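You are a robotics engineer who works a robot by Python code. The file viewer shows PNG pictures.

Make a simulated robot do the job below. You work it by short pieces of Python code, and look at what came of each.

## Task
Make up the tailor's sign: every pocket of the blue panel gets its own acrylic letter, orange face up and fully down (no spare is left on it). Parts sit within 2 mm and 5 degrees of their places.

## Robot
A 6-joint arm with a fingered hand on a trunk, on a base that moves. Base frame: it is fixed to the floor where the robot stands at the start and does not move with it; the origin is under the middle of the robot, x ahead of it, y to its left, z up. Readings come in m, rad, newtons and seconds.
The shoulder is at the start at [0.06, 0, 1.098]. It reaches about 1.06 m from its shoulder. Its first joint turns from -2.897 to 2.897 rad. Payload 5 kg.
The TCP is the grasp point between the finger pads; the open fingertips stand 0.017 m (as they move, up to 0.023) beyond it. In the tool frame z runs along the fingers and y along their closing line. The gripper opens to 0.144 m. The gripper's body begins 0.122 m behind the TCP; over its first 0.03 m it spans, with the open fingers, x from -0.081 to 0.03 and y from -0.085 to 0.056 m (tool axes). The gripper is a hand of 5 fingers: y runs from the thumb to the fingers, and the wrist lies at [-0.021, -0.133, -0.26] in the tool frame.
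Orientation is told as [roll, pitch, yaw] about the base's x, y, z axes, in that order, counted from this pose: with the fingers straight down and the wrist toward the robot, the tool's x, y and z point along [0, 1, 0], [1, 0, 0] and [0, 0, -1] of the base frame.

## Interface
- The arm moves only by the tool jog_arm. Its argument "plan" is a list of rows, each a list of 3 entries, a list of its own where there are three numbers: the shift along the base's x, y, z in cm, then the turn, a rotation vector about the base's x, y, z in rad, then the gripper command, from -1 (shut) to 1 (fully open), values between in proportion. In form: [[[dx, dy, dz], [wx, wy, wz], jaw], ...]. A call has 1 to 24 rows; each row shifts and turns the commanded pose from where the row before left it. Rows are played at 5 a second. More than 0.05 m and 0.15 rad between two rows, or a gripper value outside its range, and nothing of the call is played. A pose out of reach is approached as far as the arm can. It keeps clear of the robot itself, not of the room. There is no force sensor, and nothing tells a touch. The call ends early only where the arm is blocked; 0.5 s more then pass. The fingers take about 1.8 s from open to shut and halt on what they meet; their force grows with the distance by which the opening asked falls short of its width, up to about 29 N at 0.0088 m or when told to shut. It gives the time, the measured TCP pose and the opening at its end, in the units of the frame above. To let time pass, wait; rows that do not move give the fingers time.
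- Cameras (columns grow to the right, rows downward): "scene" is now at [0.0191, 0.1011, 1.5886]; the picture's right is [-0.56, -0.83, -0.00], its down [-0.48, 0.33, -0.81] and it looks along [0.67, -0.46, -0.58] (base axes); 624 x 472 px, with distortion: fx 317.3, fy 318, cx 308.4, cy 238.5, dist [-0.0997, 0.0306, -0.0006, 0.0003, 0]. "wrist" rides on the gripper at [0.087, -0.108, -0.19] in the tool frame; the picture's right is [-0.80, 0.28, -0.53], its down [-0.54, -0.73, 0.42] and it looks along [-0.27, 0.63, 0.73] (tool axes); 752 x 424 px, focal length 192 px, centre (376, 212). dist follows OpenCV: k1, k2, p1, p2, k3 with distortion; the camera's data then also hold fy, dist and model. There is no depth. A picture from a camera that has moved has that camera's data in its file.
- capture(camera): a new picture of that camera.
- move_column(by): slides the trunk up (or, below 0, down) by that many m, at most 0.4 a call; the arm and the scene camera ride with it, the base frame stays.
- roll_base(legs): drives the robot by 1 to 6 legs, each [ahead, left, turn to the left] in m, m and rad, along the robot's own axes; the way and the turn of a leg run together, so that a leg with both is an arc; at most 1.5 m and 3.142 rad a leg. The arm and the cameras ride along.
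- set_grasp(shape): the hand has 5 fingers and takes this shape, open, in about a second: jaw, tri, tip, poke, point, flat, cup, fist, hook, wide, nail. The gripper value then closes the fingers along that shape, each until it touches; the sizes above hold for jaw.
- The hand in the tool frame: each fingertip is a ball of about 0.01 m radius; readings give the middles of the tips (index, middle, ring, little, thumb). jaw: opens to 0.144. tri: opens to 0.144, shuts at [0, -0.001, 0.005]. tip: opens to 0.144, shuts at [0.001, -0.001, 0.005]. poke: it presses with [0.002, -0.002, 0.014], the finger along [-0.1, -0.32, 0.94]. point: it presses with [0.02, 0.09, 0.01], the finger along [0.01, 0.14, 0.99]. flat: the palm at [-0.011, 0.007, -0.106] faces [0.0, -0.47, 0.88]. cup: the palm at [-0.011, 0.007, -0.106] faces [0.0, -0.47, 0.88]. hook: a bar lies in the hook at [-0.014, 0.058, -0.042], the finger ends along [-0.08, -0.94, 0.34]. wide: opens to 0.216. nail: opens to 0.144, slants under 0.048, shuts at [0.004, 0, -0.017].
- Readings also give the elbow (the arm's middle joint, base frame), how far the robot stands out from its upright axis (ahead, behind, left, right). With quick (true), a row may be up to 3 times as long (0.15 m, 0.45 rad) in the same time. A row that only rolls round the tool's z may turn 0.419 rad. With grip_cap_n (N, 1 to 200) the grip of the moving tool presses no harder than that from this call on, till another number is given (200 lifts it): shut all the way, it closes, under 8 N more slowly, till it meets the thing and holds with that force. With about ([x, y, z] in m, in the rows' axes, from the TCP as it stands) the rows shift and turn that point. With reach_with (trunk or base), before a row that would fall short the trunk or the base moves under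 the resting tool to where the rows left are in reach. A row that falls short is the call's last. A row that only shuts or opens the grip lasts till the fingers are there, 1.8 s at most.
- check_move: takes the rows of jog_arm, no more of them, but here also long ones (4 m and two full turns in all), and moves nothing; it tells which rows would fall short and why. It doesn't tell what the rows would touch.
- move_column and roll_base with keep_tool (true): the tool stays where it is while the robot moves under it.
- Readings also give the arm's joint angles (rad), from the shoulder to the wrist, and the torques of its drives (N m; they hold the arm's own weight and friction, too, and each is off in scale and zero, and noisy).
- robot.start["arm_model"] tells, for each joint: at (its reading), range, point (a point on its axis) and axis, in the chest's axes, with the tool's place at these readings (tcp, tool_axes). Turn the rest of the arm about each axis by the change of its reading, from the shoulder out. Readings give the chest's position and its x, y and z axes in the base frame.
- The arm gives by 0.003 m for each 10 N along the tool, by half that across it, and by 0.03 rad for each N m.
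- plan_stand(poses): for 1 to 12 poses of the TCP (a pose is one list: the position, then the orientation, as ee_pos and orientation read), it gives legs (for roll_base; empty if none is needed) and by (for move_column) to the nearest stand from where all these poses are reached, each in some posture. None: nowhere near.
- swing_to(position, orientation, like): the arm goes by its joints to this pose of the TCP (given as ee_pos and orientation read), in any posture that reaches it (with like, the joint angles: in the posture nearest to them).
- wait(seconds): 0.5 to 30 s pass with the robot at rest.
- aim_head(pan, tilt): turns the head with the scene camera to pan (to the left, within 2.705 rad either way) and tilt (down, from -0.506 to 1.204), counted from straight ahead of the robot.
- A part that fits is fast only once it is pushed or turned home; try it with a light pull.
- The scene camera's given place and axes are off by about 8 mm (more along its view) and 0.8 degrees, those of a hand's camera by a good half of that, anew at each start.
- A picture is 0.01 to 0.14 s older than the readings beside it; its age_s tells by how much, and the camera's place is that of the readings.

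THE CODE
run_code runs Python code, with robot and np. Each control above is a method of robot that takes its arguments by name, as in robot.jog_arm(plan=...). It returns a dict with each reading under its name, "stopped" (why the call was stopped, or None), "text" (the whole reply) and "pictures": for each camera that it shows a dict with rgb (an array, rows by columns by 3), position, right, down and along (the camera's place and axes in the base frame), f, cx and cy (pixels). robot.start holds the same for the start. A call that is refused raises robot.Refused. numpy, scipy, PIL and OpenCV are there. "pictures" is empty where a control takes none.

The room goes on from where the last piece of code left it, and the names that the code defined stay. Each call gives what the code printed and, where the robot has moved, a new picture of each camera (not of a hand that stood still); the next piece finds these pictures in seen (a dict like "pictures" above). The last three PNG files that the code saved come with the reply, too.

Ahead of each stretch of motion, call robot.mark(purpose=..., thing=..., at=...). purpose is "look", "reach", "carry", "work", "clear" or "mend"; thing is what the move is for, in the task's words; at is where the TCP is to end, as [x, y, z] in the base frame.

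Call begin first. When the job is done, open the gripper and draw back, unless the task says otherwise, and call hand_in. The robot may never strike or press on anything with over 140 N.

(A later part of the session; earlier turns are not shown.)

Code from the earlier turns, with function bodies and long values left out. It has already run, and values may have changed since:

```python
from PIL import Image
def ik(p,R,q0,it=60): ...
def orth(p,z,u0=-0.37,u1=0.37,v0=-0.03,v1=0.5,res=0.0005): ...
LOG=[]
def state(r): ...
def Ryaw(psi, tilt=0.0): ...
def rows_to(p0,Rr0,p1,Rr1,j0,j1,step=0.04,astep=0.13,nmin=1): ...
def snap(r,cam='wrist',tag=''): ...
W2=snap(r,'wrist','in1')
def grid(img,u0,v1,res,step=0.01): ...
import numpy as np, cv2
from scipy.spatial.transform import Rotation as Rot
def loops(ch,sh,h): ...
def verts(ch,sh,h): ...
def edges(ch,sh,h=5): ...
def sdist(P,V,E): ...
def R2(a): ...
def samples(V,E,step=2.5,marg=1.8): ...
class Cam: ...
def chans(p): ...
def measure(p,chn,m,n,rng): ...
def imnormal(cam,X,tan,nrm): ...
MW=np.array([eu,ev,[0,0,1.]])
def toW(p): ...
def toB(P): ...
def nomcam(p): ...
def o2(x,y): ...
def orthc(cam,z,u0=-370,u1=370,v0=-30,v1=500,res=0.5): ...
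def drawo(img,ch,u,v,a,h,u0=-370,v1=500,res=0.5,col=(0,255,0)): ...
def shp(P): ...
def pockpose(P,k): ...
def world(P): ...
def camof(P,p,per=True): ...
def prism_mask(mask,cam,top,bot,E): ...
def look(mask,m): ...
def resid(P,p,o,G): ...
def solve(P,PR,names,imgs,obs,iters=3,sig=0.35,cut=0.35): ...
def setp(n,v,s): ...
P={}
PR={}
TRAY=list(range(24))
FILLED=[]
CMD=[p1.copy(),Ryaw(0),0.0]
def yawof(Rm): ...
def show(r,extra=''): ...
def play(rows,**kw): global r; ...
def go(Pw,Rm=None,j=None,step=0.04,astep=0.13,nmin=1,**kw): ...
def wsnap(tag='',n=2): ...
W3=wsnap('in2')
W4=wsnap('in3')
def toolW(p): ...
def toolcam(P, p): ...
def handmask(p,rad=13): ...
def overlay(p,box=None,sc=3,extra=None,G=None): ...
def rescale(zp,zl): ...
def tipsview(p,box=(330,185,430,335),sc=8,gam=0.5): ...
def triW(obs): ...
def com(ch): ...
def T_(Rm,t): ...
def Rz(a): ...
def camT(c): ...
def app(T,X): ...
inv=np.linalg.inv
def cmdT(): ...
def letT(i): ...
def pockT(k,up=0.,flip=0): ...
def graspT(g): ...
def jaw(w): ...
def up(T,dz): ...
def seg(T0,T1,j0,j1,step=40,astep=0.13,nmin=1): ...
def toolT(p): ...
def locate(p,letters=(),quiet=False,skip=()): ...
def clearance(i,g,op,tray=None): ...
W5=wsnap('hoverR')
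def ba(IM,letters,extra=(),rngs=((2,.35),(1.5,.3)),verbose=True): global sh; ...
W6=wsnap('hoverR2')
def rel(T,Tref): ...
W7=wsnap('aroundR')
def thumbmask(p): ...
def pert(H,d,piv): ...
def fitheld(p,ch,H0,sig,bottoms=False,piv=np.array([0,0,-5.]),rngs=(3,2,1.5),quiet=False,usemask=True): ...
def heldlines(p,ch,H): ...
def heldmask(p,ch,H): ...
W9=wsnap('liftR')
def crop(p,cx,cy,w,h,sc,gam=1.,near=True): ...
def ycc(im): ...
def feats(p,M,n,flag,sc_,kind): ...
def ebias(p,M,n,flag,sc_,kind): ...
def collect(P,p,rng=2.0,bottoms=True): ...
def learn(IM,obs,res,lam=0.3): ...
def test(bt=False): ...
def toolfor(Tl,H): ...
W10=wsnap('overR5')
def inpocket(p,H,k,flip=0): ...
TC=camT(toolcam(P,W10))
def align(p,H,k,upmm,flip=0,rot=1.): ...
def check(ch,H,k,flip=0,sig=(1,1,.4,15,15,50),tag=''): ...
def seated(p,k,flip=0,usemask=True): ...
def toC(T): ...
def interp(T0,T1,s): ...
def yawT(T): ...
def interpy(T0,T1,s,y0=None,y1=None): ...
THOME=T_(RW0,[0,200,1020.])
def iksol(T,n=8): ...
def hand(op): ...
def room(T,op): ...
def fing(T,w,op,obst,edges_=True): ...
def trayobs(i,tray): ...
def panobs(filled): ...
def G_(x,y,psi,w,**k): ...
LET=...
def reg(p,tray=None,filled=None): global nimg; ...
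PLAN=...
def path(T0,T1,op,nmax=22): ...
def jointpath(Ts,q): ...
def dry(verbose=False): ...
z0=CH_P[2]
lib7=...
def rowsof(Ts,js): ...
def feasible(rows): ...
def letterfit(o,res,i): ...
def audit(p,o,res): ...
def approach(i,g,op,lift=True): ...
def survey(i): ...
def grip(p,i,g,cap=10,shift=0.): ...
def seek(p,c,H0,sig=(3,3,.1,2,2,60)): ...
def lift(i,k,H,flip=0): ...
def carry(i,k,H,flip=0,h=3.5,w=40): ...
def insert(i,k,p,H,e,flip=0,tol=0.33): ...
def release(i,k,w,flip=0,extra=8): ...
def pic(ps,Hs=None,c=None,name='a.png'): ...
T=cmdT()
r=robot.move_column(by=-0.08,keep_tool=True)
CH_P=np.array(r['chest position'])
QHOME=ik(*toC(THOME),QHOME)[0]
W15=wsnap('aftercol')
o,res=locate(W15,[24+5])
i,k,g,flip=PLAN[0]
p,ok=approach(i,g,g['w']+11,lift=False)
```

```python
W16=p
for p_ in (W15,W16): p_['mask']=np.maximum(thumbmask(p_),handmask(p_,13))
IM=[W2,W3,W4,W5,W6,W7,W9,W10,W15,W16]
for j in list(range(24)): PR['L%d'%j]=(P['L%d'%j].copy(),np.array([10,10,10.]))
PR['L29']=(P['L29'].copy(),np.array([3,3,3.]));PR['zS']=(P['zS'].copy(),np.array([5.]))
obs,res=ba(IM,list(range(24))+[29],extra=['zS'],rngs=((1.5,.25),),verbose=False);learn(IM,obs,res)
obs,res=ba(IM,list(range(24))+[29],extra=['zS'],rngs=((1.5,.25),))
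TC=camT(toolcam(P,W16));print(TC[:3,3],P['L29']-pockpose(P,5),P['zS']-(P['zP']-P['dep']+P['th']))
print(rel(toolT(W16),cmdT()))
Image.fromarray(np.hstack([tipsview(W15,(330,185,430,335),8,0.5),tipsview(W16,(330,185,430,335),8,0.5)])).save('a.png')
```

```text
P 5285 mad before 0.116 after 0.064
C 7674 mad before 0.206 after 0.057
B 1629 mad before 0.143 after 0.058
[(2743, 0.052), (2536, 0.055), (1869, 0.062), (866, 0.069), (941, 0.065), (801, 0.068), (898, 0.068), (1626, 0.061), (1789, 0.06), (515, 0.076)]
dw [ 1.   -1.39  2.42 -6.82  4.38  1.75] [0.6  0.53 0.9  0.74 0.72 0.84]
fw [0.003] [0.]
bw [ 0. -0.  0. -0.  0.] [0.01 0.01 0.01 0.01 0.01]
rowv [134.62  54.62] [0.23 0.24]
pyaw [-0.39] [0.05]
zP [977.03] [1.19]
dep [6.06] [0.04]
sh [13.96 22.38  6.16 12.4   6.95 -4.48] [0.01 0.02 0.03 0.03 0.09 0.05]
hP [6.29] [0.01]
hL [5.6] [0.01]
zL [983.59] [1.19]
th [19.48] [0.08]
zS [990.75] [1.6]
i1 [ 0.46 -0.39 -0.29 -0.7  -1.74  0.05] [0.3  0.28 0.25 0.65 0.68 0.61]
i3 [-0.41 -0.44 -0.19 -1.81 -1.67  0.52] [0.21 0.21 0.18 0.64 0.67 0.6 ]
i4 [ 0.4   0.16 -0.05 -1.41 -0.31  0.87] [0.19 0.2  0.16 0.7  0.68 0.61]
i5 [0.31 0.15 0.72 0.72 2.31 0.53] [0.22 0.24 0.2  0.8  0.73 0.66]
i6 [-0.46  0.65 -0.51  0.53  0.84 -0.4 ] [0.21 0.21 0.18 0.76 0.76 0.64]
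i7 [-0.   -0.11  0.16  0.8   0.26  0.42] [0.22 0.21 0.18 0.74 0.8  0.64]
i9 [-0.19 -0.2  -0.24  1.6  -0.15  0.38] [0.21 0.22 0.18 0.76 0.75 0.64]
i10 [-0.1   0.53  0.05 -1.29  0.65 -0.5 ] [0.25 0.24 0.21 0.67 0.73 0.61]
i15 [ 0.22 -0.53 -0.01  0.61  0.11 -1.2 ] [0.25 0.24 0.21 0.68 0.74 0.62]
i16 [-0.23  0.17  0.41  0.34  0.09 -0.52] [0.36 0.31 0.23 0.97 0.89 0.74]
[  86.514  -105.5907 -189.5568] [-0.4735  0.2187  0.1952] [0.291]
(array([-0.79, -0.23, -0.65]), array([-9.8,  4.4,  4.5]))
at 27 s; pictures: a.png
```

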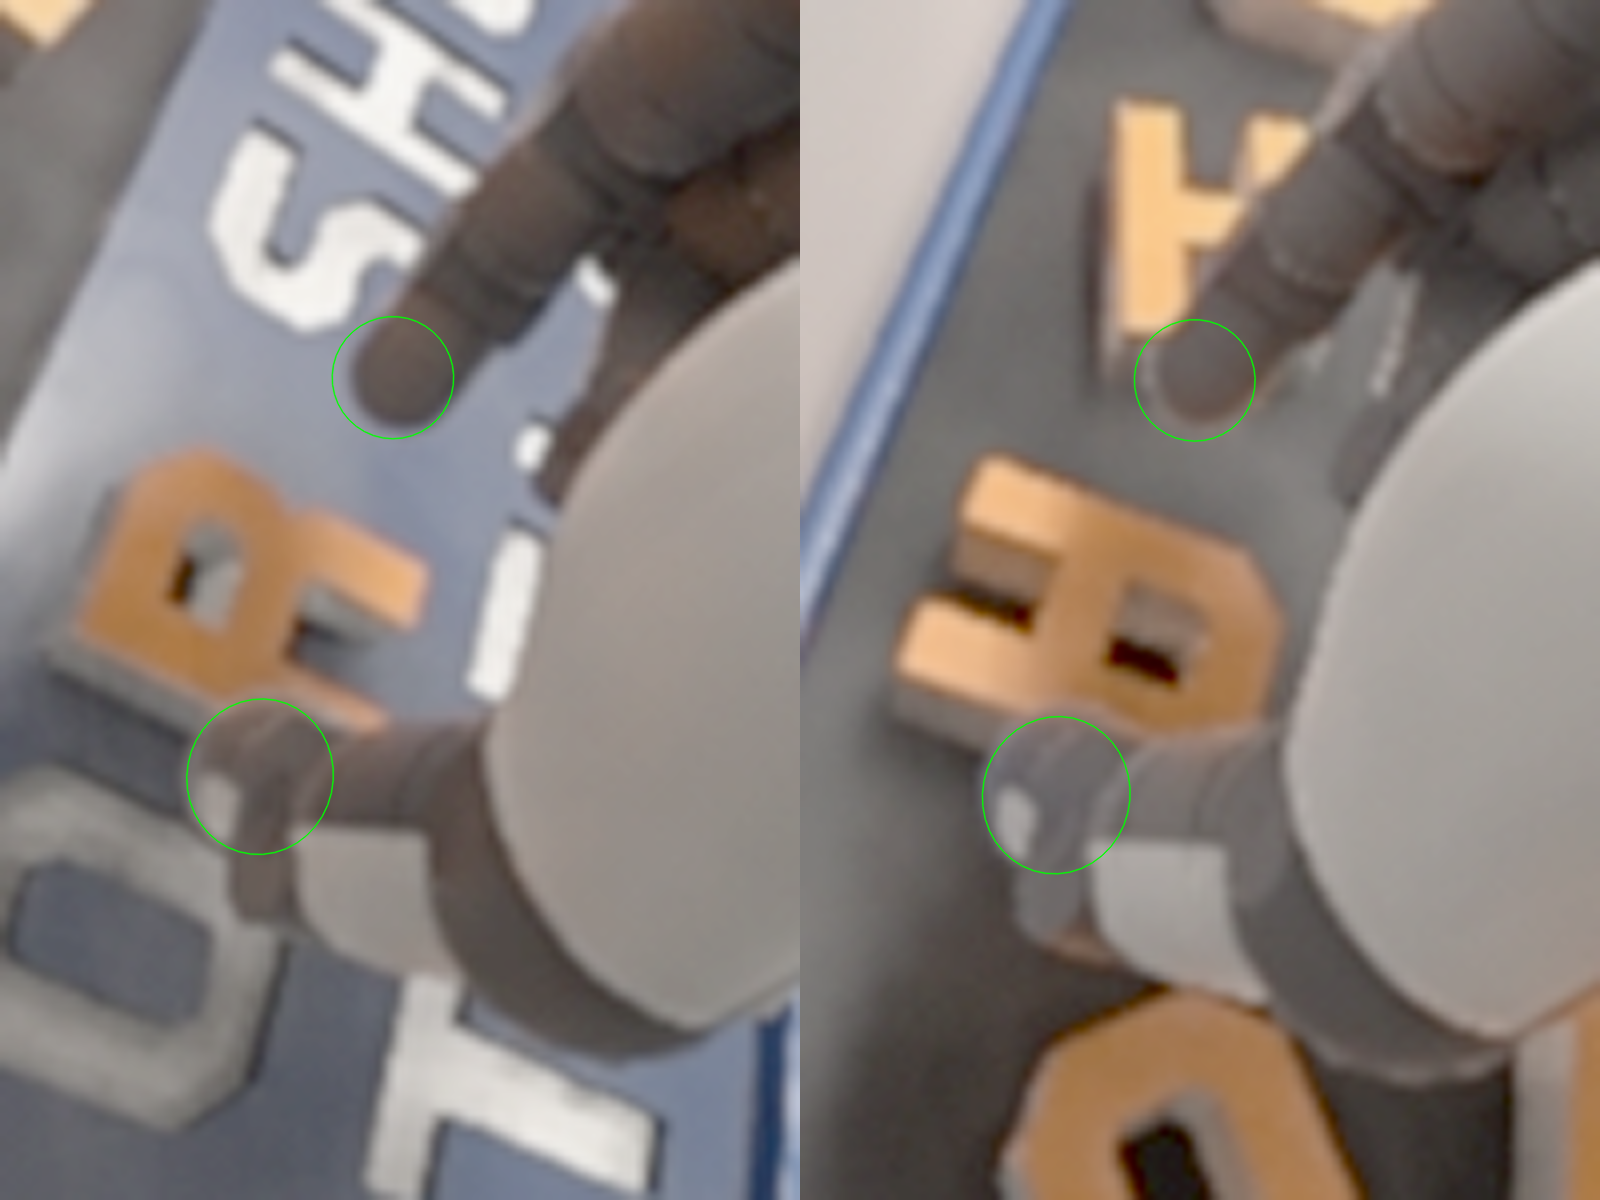

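```python
pg,H=grip(W16,i,g);pl,H,inf=lift(i,k,H,flip);pic([pg,pl])
```

```text
t 28.1 tcp [ 24.2 386.8 983.7] yaw -93.8 err mm [-1.2  0.6  0.9] mrad [-0.  6.  5.] gap 52.4 idx [-0.4 34.5  5.6] thb [  0.  -37.    4.1] stop None 
  around: letter shift [ 0.  -0.  -1.3] n 119 med 0.05 tips [[-34.7, -0.4, -4.0], [36.8, 0.5, -5.1]]
t 29.4 tcp [ 24.2 386.6 983.6] yaw -93.8 err mm [-1.2  0.4  0.8] mrad [-1.  6.  5.] gap 37.5 idx [ 0.5 25.7  4.9] thb [  0.  -29.8   4.4] stop None 
  gripped: moved [1.23 0.17 0.01] [ -0.5   0.6 -10.5] free [-0.  -0.  -0.  -9.4  6.4  3.6] n 105 med 0.07 tips [[-27.2, -1.1, -3.7], [28.3, 0.5, -5.0]]
t 30.5 tcp [  25.2  386.4 1016.9] yaw -93.8 err mm [-0.2  0.3  0.1] mrad [-1.  6.  5.] gap 35.1 idx [ 0.5 25.7  4.9] thb [  0.2 -29.1   3.9] stop None 
  lifted: in hand [-0.3  0.1 -0.2 -3.3 -9.5  0.9] sd [ 0.3  0.1  0.4 10.6  7.4  6.3] n 93 med 0.05
at 31 s; pictures: scene, wrist, a.png
```

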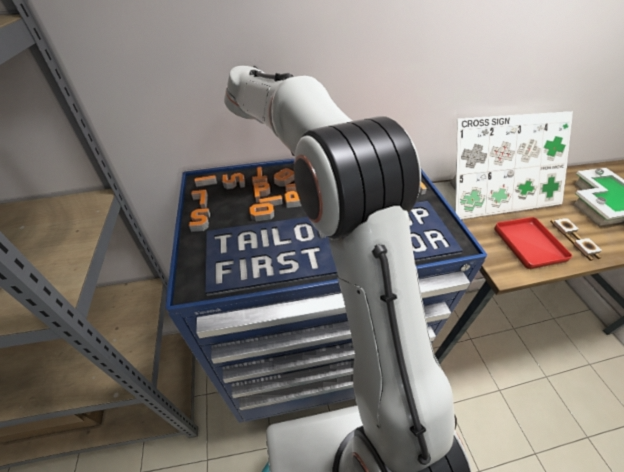

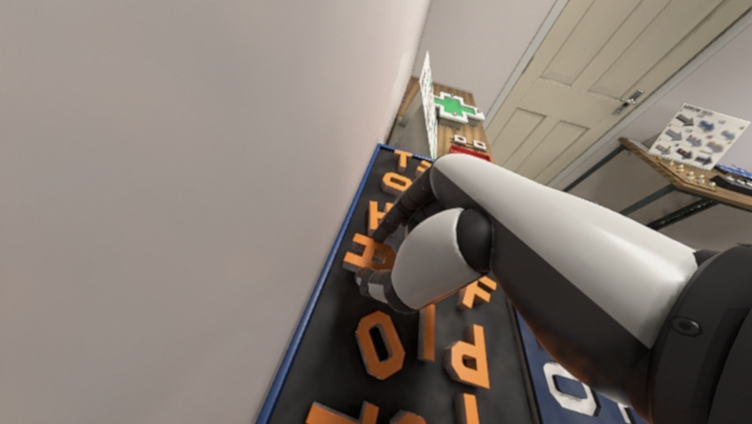

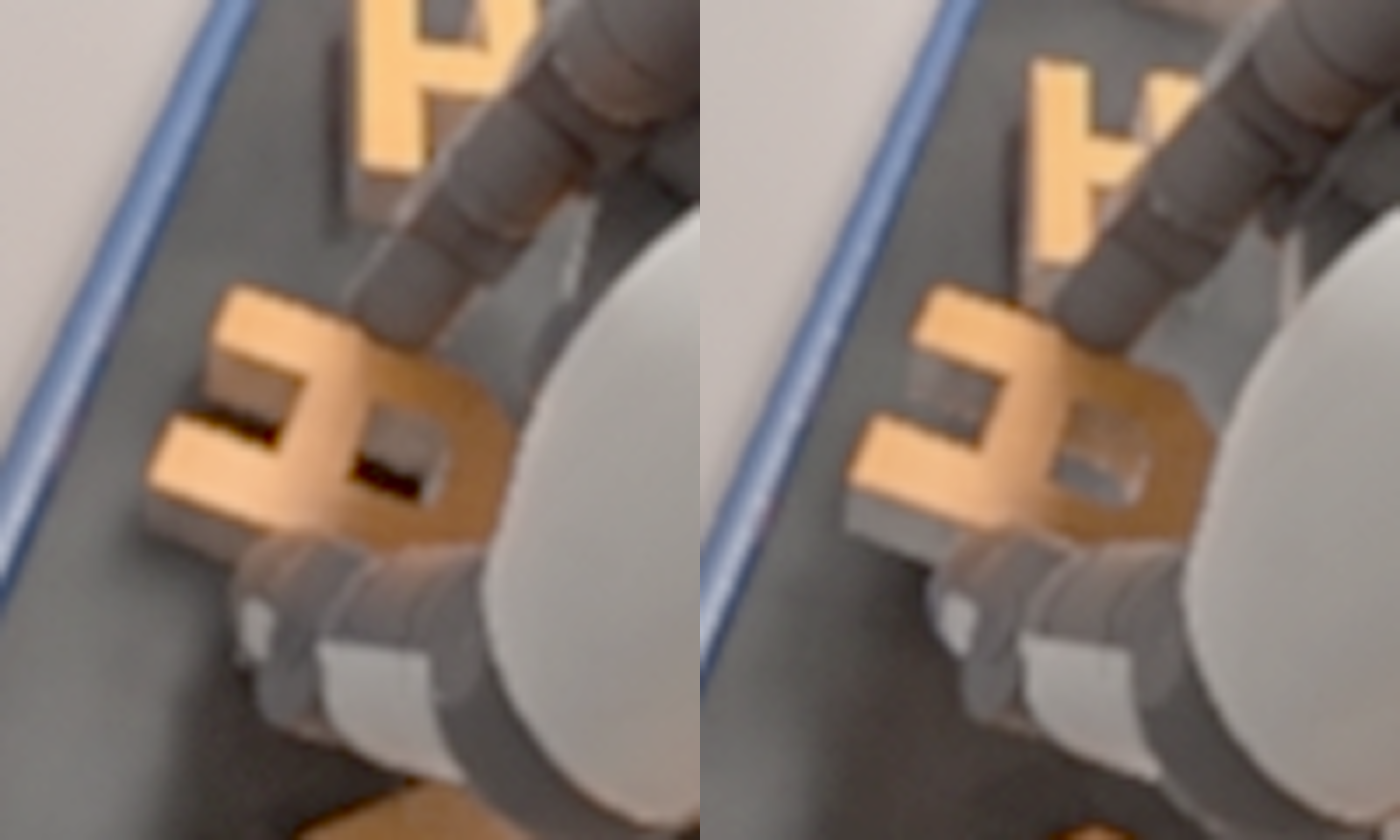

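```python
p,H,e=carry(i,k,H,flip)
Image.fromarray(overlay(p,(300,180,450,330),7,heldlines(p,'A',H))).save('a.png')
```

```text
t 35.9 tcp [-171.6  136.8  999.4] yaw 90.4 err mm [ 0.3 -0.5 -0.2] mrad [ 2. -2. -0.] gap 36.1 idx [ 0.5 25.7  4.9] thb [ -0.4 -29.3   3.8] stop None 
  pocket err [ 0.35 -2.07  3.03] [10.8 -7.8 36.4] | in hand [ 0.3  0.2 -0.2  8.2  0.2 35. ] n 110 med 0.05 | tool-cmd [-0.14 -2.42  0.22] [ 2.7 -8.   1.4]
at 36 s; pictures: scene, wrist, a.png
```

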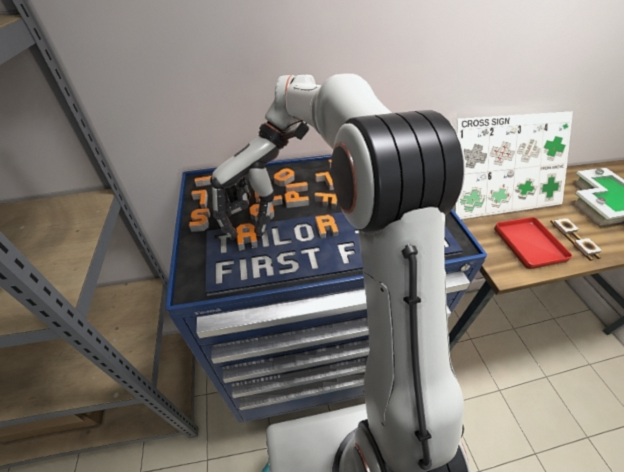

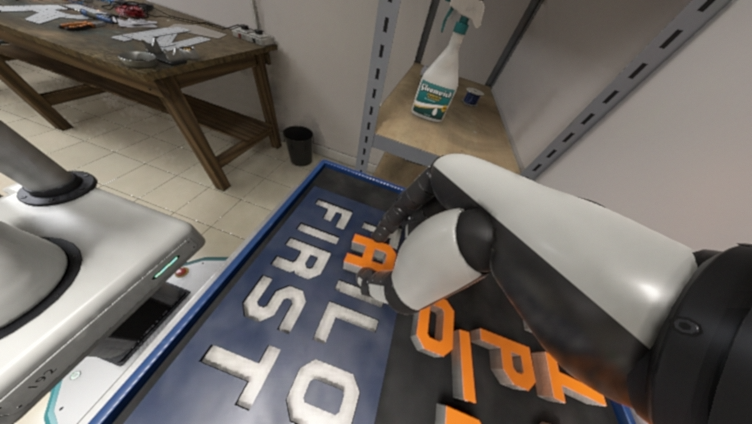

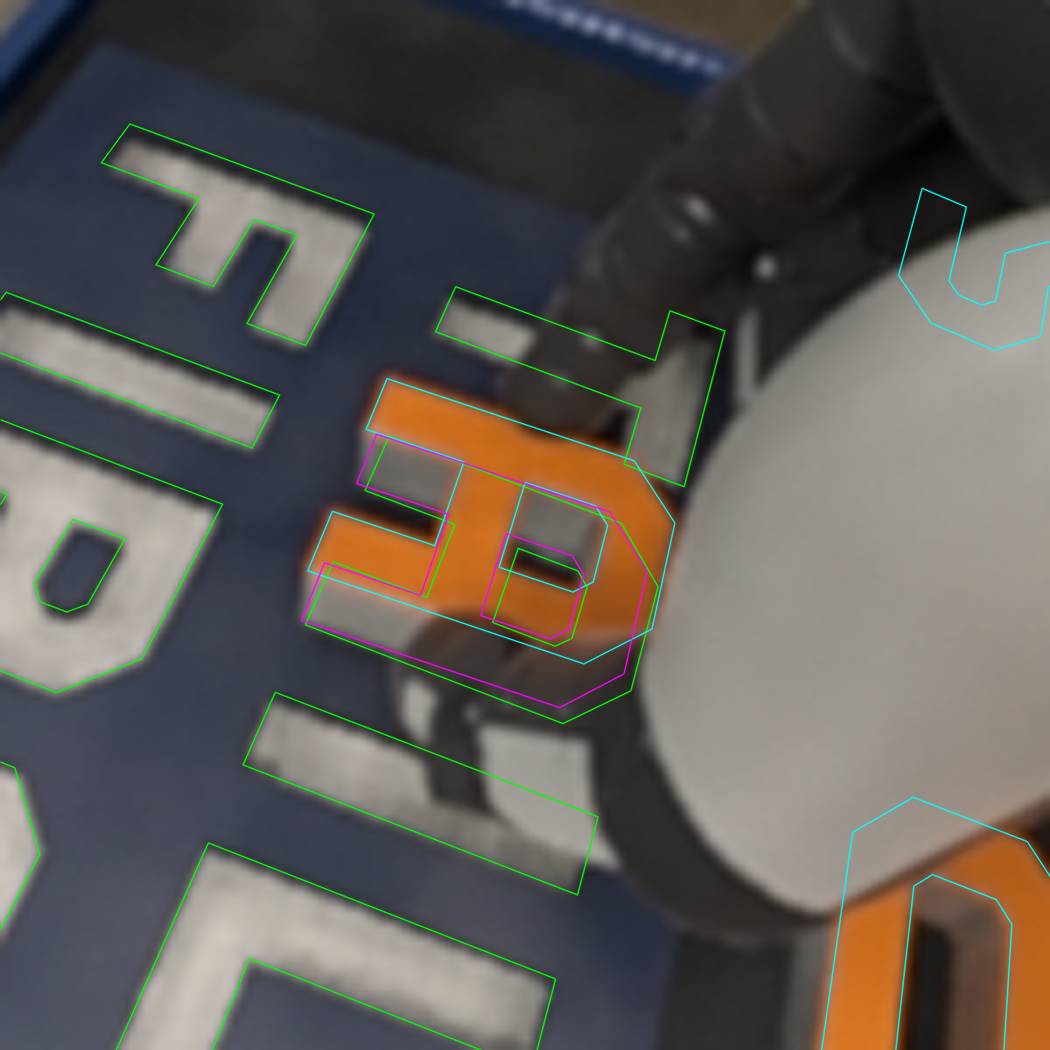

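```python
W17=p
p,H,e,ok=insert(i,k,p,H,e,flip);print(ok)
if ok:
    p2,ok=release(i,k,g['w'],flip);print(ok);pic([p,p2])
else: pic([p])
```

```text
t 36.4 tcp [-172.5  140.5  998.1] yaw 88.3 err mm [-0.5  0.8 -0.1] mrad [-8. -2. -0.] gap 36.1 idx [ 0.5 25.7  4.9] thb [ -0.4 -29.3   3.8] stop None 
  pocket err [-0.05  0.14  1.77] [-4.8  5.3 -2.2] | in hand [-0.   0.  -0.1  2.5  1.4 -2.4] n 110 med 0.04 | tool-cmd [-0.13 -2.18  0.43] [-4.8 -4.1  1.7]
t 37.1 tcp [-170.4  139.3  994.5] yaw 88.3 err mm [ 1.5 -0.2  1. ] mrad [-5.  2. -1.] gap 36.1 idx [ 0.5 25.7  4.9] thb [  0.2 -28.8   3.6] stop None 
  pocket err [-0.29 -0.35 -2.83] [-2.7  6.7 -2.1] | in hand [-0.1 -0.  -0.1  0.6  1.1 -0.5] n 109 med 0.04 | tool-cmd [-0.34 -2.55  0.6 ] [-3.4 -3.8  2.4]
True
t 38.6 tcp [-170.4  139.3  994.7] yaw 88.3 err mm [ 1.5 -0.2  1.2] mrad [-3.  0. -1.] gap 47.7 idx [ 0.1 33.6  6.4] thb [ -0.9 -34.4   3.4] stop None 
  seat 1 A d [ -0.5  -0.2  -0.1  -0.8   2.2 -13.7] sd [ 0.4  0.1  0.8 11.5  8.6  6.5] n 116 med 0.03
True
at 39 s; pictures: scene, wrist, a.png
```

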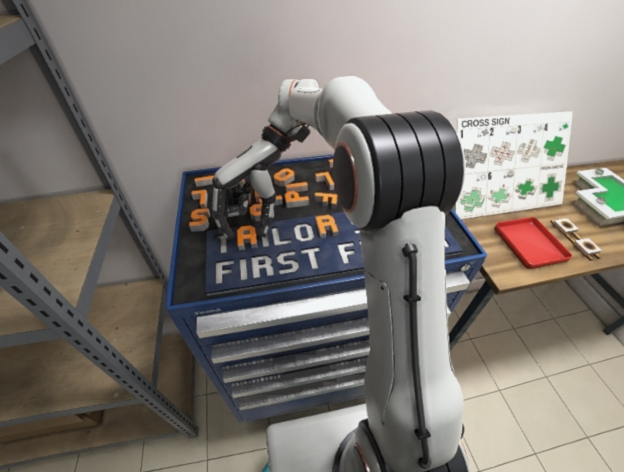

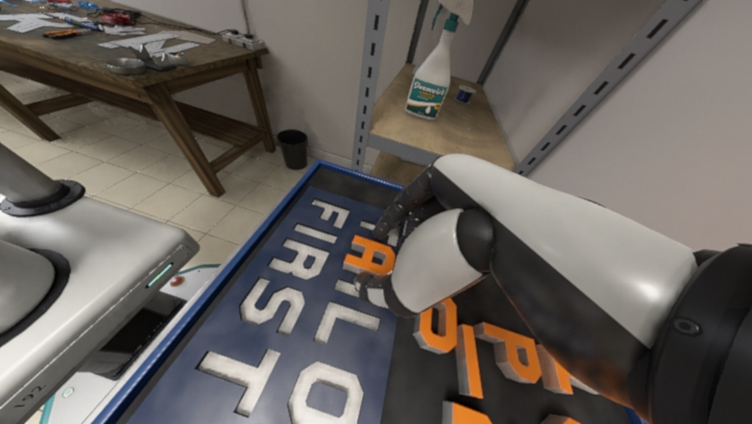

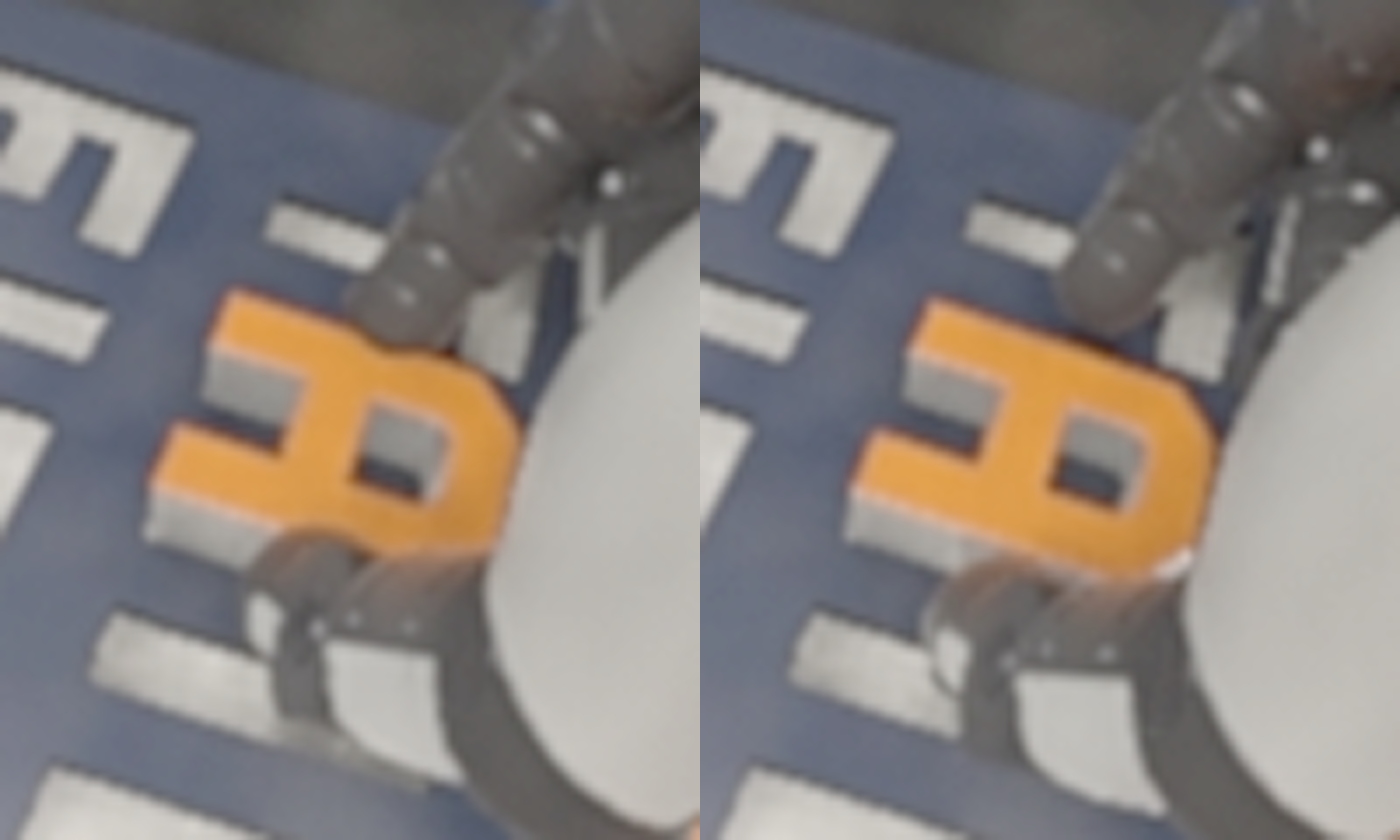

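```python
def recal(new,verbose=False):
    global TC,IM
    IM=IM+list(new);ls=sorted(set(j for p_ in IM for j in p_['tray']))
    keep={j:PR['L%d'%j] for j in ls}
    for j in ls: PR['L%d'%j]=(P['L%d'%j].copy(),np.array([10,10,10.]) if j<24 else np.array([2,2,2.]))
    obs,res=ba(IM,ls,extra=['zS'],rngs=((1.5,.25),),verbose=False);learn(IM,obs,res)
    obs,res=ba(IM,ls,extra=['zS'],rngs=((1.5,.25),),verbose=verbose)
    TC=camT(toolcam(P,IM[-1]));print('TC',TC[:3,3].round(2),'zP',P['zP'],'zL',P['zL'],'zS',P['zS'],'dep',P['dep'],[round(float(np.median(np.abs(x))),3) for x in res])
    for k_ in range(20):
        if 24+k_ not in ls and k_ in FILLED: pass
W18=p2;W18['filled']=list(FILLED)
recal([W17])
setp('L25',pockpose(P,1)+[-.4,-.15,-.6],[.5,.5,.6])
i,k,g,flip=PLAN[1]
p,ok=approach(i,g,g['w']+16);print(ok)
Image.fromarray(overlay(p,(150,100,560,424),3)).save('a.png')
```

```text
P 5725 mad before 0.116 after 0.064
C 7879 mad before 0.209 after 0.056
B 1694 mad before 0.143 after 0.057
TC [  86.72 -105.33 -187.96] zP [975.4449] zL [981.9954] zS [989.2693] dep [6.0608] [0.051, 0.053, 0.061, 0.068, 0.064, 0.069, 0.069, 0.06, 0.058, 0.073, 0.071]
t 40.7 tcp [-270.1  307.1 1009.1] yaw 87.4 err mm [ 0.4  1.7 -0.1] mrad [ 1. -4. -2.] gap 25.4 idx [ 1.4 20.4  5.6] thb [  0.1 -21.9   3.3] stop None 
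  letter L 8 [-283.4  303.5  177.7] moved [-0.04 -0.74  0.22] n 42 med 0.04 | all n 568 med 0.15 | tool-cmd [ 0.19 -0.16 -0.07] [-0.8 -8.1  2.6]
True
at 41 s; pictures: scene, wrist, a.png
```

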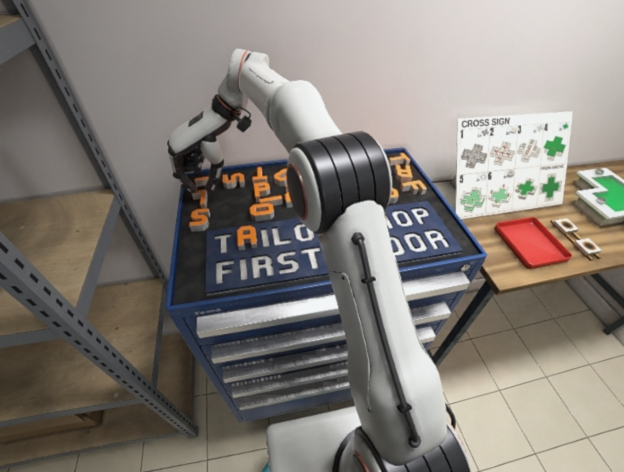

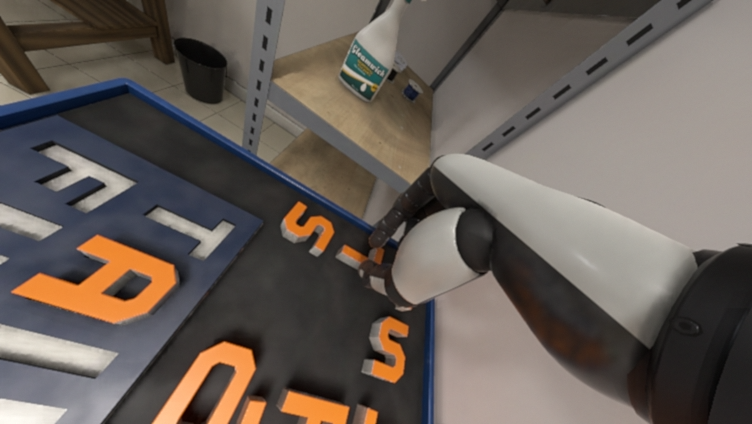

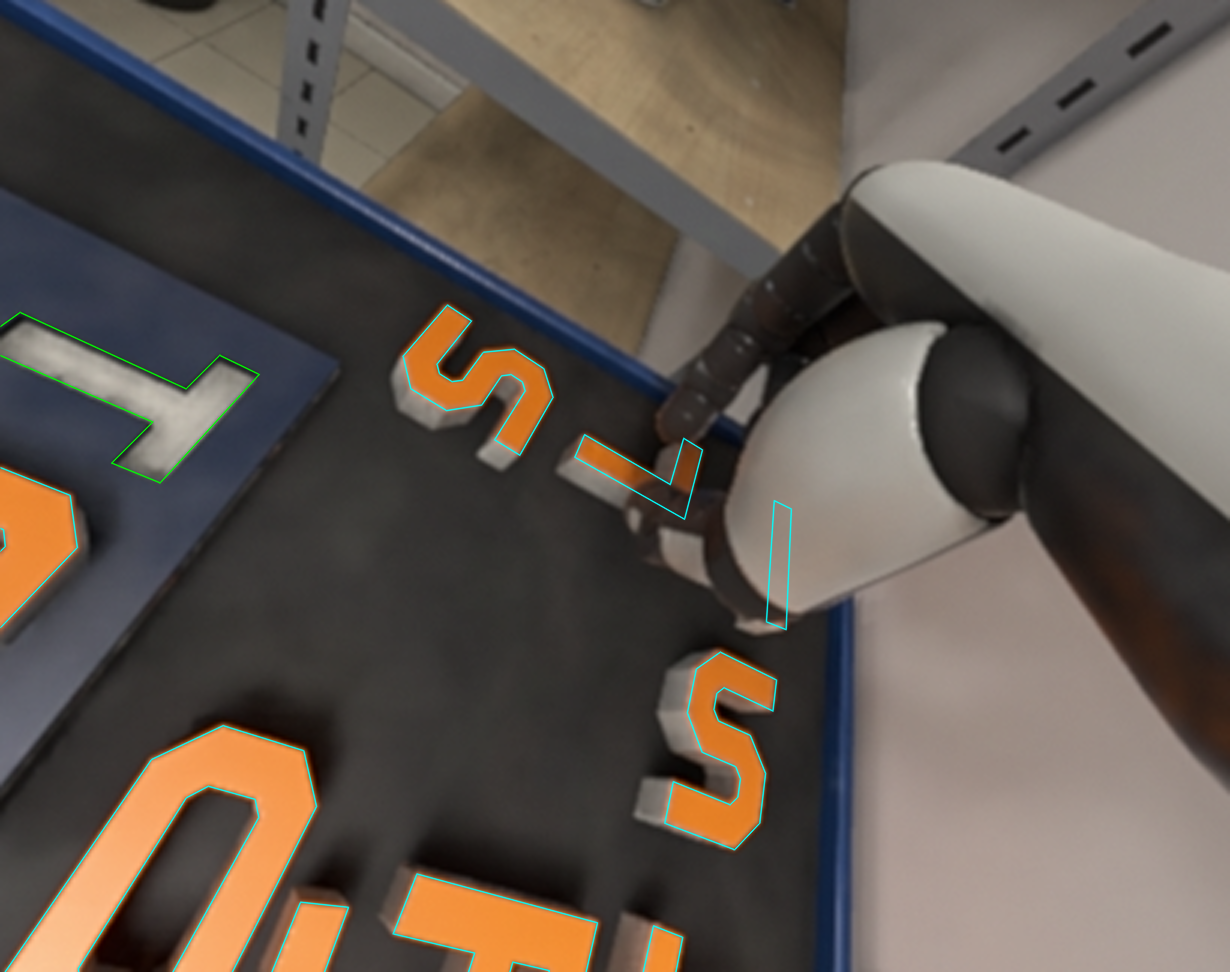

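```python
W19=p;recal([W19]);print(P['L8'],P['L25']-pockpose(P,1),P['L29']-pockpose(P,5),P['zS']-(P['zP']-P['dep']+P['th']),P[W19['id']])
pg,H=grip(W19,i,g);pl,H,inf=lift(i,k,H,flip);pic([pg,pl])
```

```text
P 5906 mad before 0.118 after 0.066
C 8266 mad before 0.214 after 0.057
B 1743 mad before 0.142 after 0.060
TC [  86.93 -105.16 -188.52] zP [975.9936] zL [982.5864] zS [990.0775] dep [6.0525] [0.05, 0.052, 0.064, 0.067, 0.065, 0.07, 0.07, 0.059, 0.059, 0.071, 0.069, 0.092]
[-283.5258  304.3016  177.4876] [-0.021   0.1715 -0.82  ] [-0.6688  0.2709  0.1128] [0.664] [-0.2732 -0.3279 -0.3131  0.8619 -2.4183 -0.0574]
t 41.8 tcp [-271.7  305.   981.5] yaw 87.4 err mm [-0.7 -0.2 -0.1] mrad [ 3. -2. -2.] gap 25.5 idx [ 0.2 23.2  6.9] thb [ -0.2 -24.8   3.2] stop None 
  around: letter shift [0.  0.4 6.8] n 86 med 0.06 tips [[12.0, -1.7, -6.2], [-36.1, -1.9, -5.9]]
t 43.3 tcp [-271.6  304.9  981.3] yaw 87.4 err mm [-0.6 -0.3 -0.3] mrad [ 3. -2. -2.] gap 5.6 idx [ 2.5 12.4  5.2] thb [ -0.1 -15.1   4. ] stop None 
  gripped: moved [0.24 0.16 0.01] [-0.3 -0.4 43. ] free [  0.1   0.    0.   -2.3 -10.1   0.6] n 63 med 0.08 tips [[0.8, 0.4, -5.5], [-26.8, -0.8, -6.0]]
Traceback (most recent call last):
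  File "code50", line 3, in <module>
    pg,H=grip(W19,i,g);pl,H,inf=lift(i,k,H,flip);pic([pg,pl])
         ~~~~^^^^^^^^^
AssertionError: gap
at 43 s; pictures: scene, wrist
```

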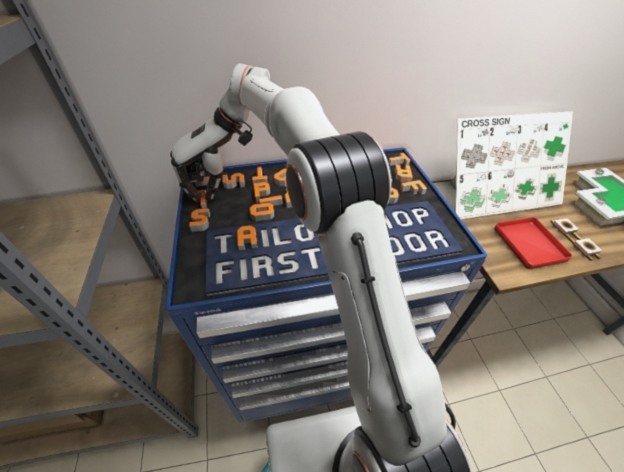

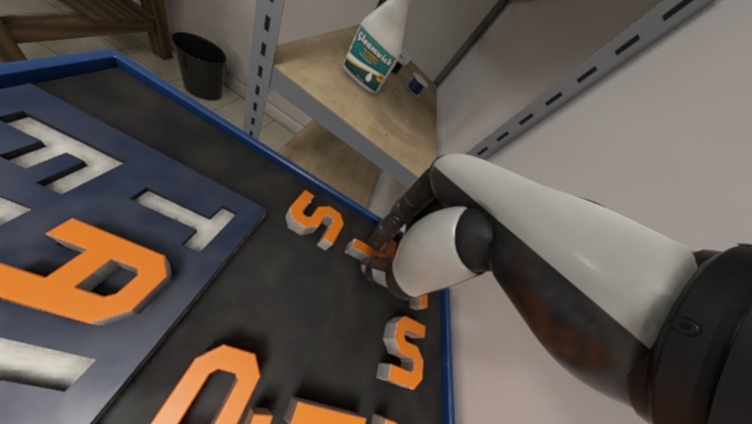

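```python
lib7=lib7.replace("assert abs(r['finger_gap']*1000-g['w'])<5,'gap'","assert abs(ft[0][1]-ft[4][1]-16.5-g['w'])<4,'gap'");exec(lib7);open('lib7.py','w').write(lib7)
P['th'][0]=20.1;PR['th']=(np.array([20.1]),np.array([.01]));recal([])
pg=LOG[-1];p1=LOG[-2];locate(pg,quiet=True)
H0=inv(camT(camof(P,pg)))@letT(i);Ha=seek(pg,'L',H0);H,inf=fitheld(pg,'L',Ha,[1,1,.3,12,12,30])
pl,H,inf=lift(i,k,H,flip)
Image.fromarray(np.hstack([overlay(q,(330,205,420,305),8,heldlines(q,'L',H)) for q in (pg,pl)])).save('a.png')
```

```text
P 5911 mad before 0.118 after 0.066
C 8266 mad before 0.214 after 0.057
B 1749 mad before 0.141 after 0.063
TC [  86.94 -105.15 -188.41] zP [975.8126] zL [982.4497] zS [989.9278] dep [6.06] [0.05, 0.051, 0.062, 0.069, 0.064, 0.069, 0.071, 0.06, 0.059, 0.07, 0.07, 0.091]
held L n 63 med 0.084 d [ 0.13  0.03  0.05 -2.33 -9.96  0.53] sd [ 0.23  0.19  0.29  6.77 10.17  5.06] b -0.02
t 44.4 tcp [-271.1  305.3 1016.6] yaw 87.4 err mm [-0.1  0.2  1. ] mrad [ 3. -2. -2.] gap 4.3 idx [ 0.9 11.7  6. ] thb [ -0.1 -15.1   4. ] stop None 
  lifted: in hand [ -0.4  -0.   -0.2  19.8   7.3 -13.9] sd [ 0.3  0.3  0.5  8.3 14.1  5.5] n 66 med 0.09
at 44 s; pictures: scene, wrist, a.png
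```

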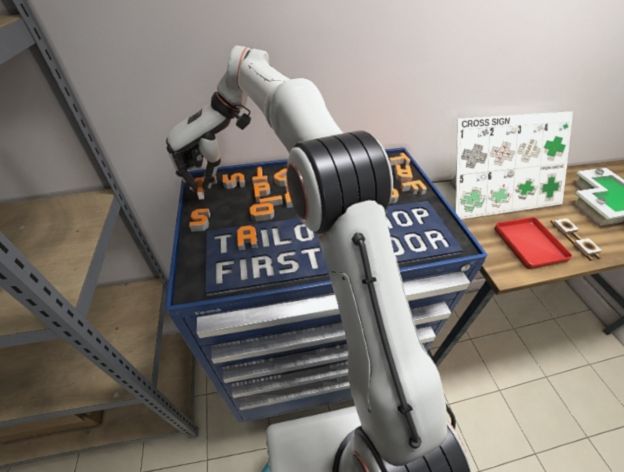

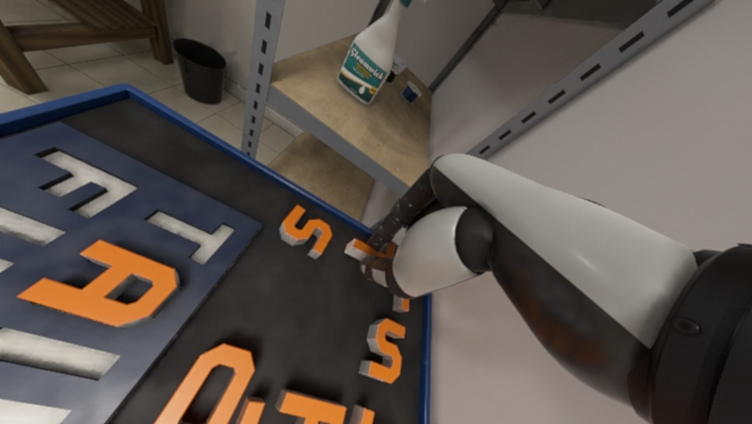

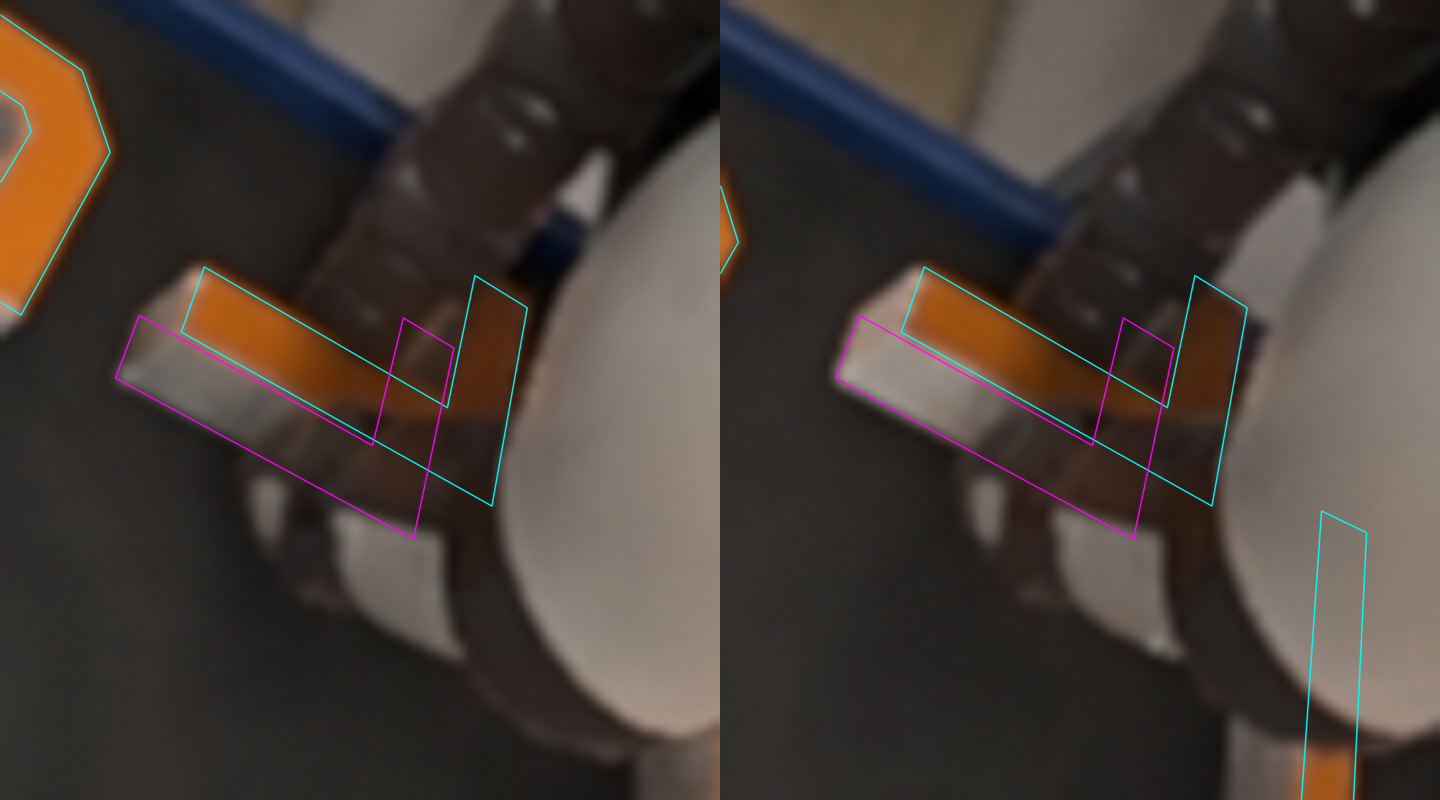

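```python
lib7=lib7.replace("Hn,inf=fitheld(p,c,H,[1.2,1.2,.5,20,20,50],quiet=True)","Hn,inf=fitheld(p,c,H,[1.2,1.2,.5,20,20,50],True,quiet=True)").replace("fitheld(p2,c,Ha,[1,1,.3,12,12,30],quiet=True)","fitheld(p2,c,Ha,[1,1,.3,12,12,30],True,quiet=True)")
exec(lib7);open('lib7.py','w').write(lib7)
Hb,inf=fitheld(pg,'L',Ha,[1,1,.3,12,12,30],True);H,inf=fitheld(pl,'L',Hb,[1.2,1.2,.5,20,20,50],True)
p,H,e=carry(i,k,H,flip,w=12)
Image.fromarray(overlay(p,(300,180,450,330),7,heldlines(p,'L',H))).save('a.png')
```

```text
held L n 84 med 0.078 d [  0.16   0.02   0.04  -3.16 -12.17  -0.41] sd [0.21 0.18 0.28 6.49 7.32 4.88] b -0.03
held L n 86 med 0.089 d [ -0.52   0.    -0.11  18.36  16.48 -11.93] sd [0.29 0.24 0.43 7.68 8.84 5.28] b -0.09
t 49.4 tcp [-106.6  132.7  999. ] yaw -92.4 err mm [-0.4 -1.5  1.1] mrad [-1. -4.  0.] gap 4.3 idx [ 2.1 12.4  5.8] thb [ -0.1 -15.1   4. ] stop None 
  pocket err [-0.2  -1.58  3.84] [-15.  -11.3   7.8] | in hand [  0.    0.2   0.1 -11.8  -9.2   6.3] n 69 med 0.12 | tool-cmd [-0.43 -1.59  0.71] [-3.3 -2.1  1.5]
at 49 s; pictures: scene, wrist, a.png
```

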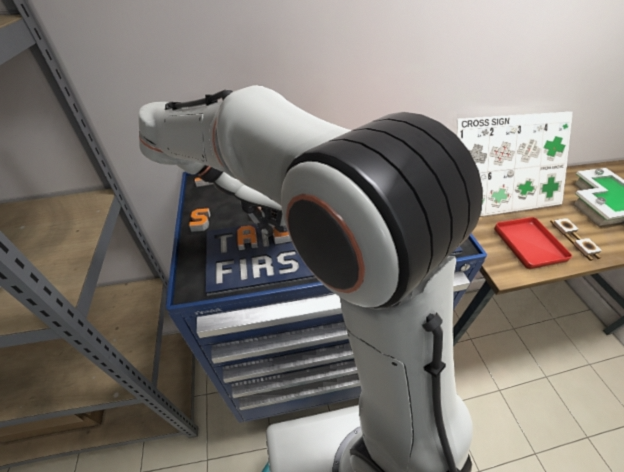

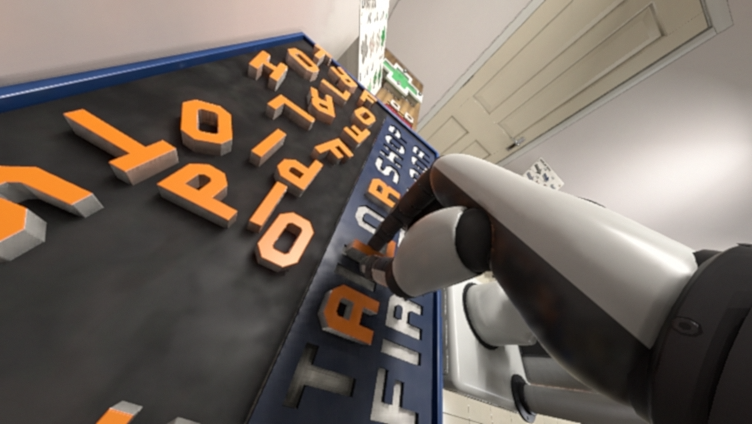

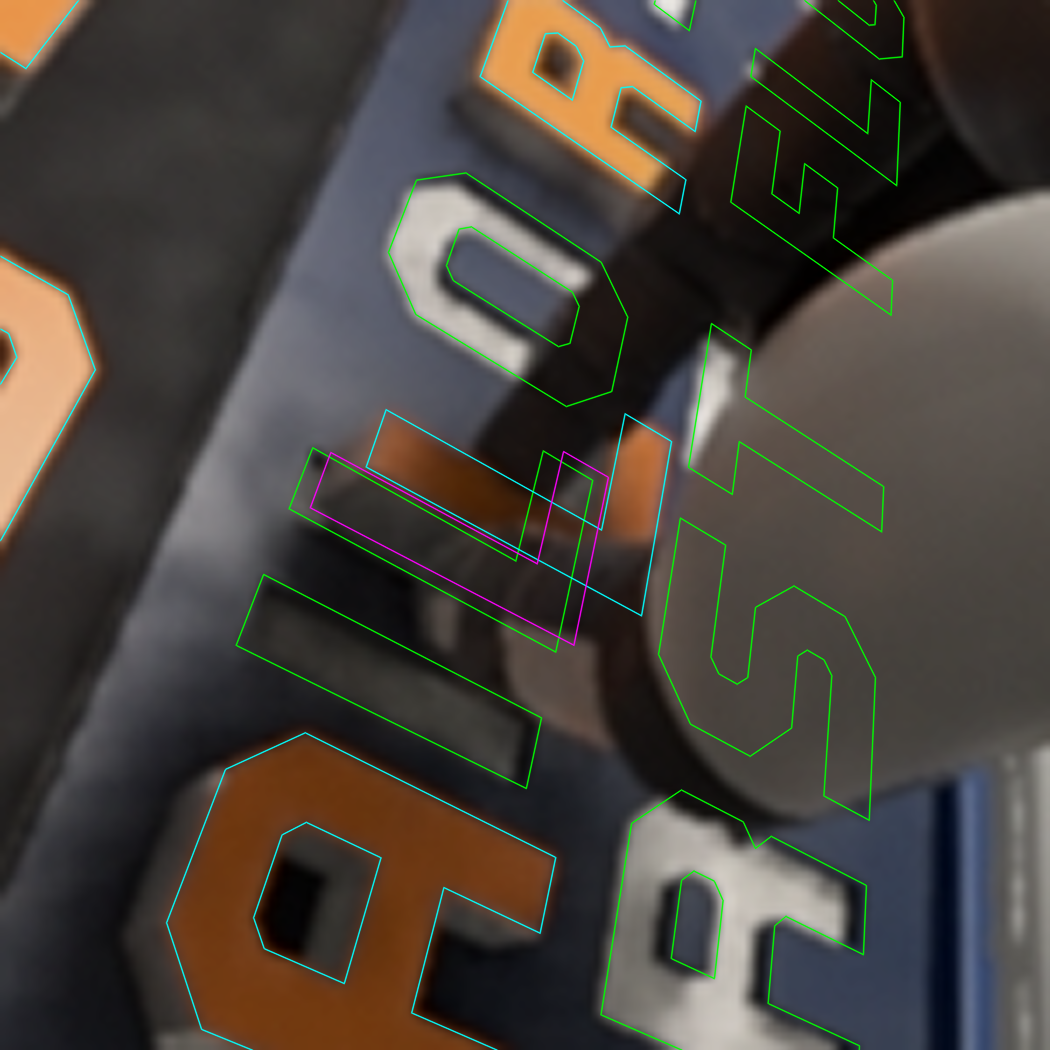

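```python
def check(ch,H,k,flip=0,sig=(.7,.7,.3,9,9,40),tag='',p=None):
    if p is None: p=wsnap(tag)
    heldmask(p,ch,H);locate(p,quiet=True);Hn,inf=fitheld(p,ch,HREF,sig,False,quiet=True,rngs=(3,3,2,1.5));e=inpocket(p,Hn,k,flip)
    print('  pocket err',e[0].round(2),e[1].round(1),'| in hand',inf['d'].round(1),'n',inf['n'],'med %.2f'%inf['med'],'| tool-cmd',*rel(toolT(p),cmdT()))
    return p,Hn,e
lib7=lib7.replace("def carry(i,k,H,flip=0,h=3.5,w=40):\n","def carry(i,k,H,flip=0,h=3.5,w=40):\n    global HREF\n    HREF=H.copy()\n");exec(lib7);open('lib7.py','w').write(lib7)
HREF,_=fitheld(pl,'L',Hb,[1.2,1.2,.5,20,20,50],True)
p,H,e=check('L',H,k,flip,p=p)
p,H,e,ok=insert(i,k,p,H,e,flip);print(ok)
if ok:
    p2,ok=release(i,k,g['w'],flip,extra=10);print(ok);pic([p,p2])
else: pic([p])
```

```text
held L n 86 med 0.089 d [ -0.52   0.    -0.11  18.36  16.48 -11.93] sd [0.29 0.24 0.43 7.68 8.84 5.28] b -0.09
  pocket err [-0.32 -1.57  3.83] [-12.1  -7.6   7.9] | in hand [-0.   0.2  0.1 -8.9 -5.5  6.4] n 69 med 0.13 | tool-cmd [-0.43 -1.59  0.71] [-3.3 -2.1  1.5]
t 50.1 tcp [-105.5  135.   995.9] yaw -92.9 err mm [ 0.2 -0.7  0. ] mrad [-1.  3.  0.] gap 4.3 idx [ 2.1 12.4  5.8] thb [ -0.1 -15.1   4. ] stop None 
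  pocket err [0.06 0.54 1.83] [-0.5  3.7  1. ] | in hand [ 0.   0.1  0.1 -7.9 -4.6  8.8] n 69 med 0.07 | tool-cmd [-0.34 -0.96  0.89] [-4.8  0.8  0.1]
t 50.7 tcp [-106.6  133.3  991.8] yaw -92.9 err mm [-0.9 -1.8  0.6] mrad [-1.  5.  0.] gap 4.3 idx [ 2.1 12.4  5.8] thb [ -0.1 -15.1   4. ] stop None 
  pocket err [-0.83 -0.64 -2.37] [-8.2  1.6 -0.1] | in hand [ -0.2  -0.1   0.1 -15.7  -8.8   6.9] n 69 med 0.10 | tool-cmd [-0.96 -1.23  1.38] [-4.6  2.9  0.9]
True
t 52.2 tcp [-106.5  133.1  991.7] yaw -92.9 err mm [-0.7 -2.1  0.5] mrad [-1.  5.  0.] gap 19.4 idx [ 0.8 20.8  5.7] thb [  0.7 -22.9   5.1] stop None 
  seat 3 L d [ -0.5   0.1   0.4   0.6 -11.1   4.7] sd [ 0.7  0.6  1.2 10.3 10.   5.5] n 94 med 0.06
True
at 52 s; pictures: scene, wrist, a.png
```

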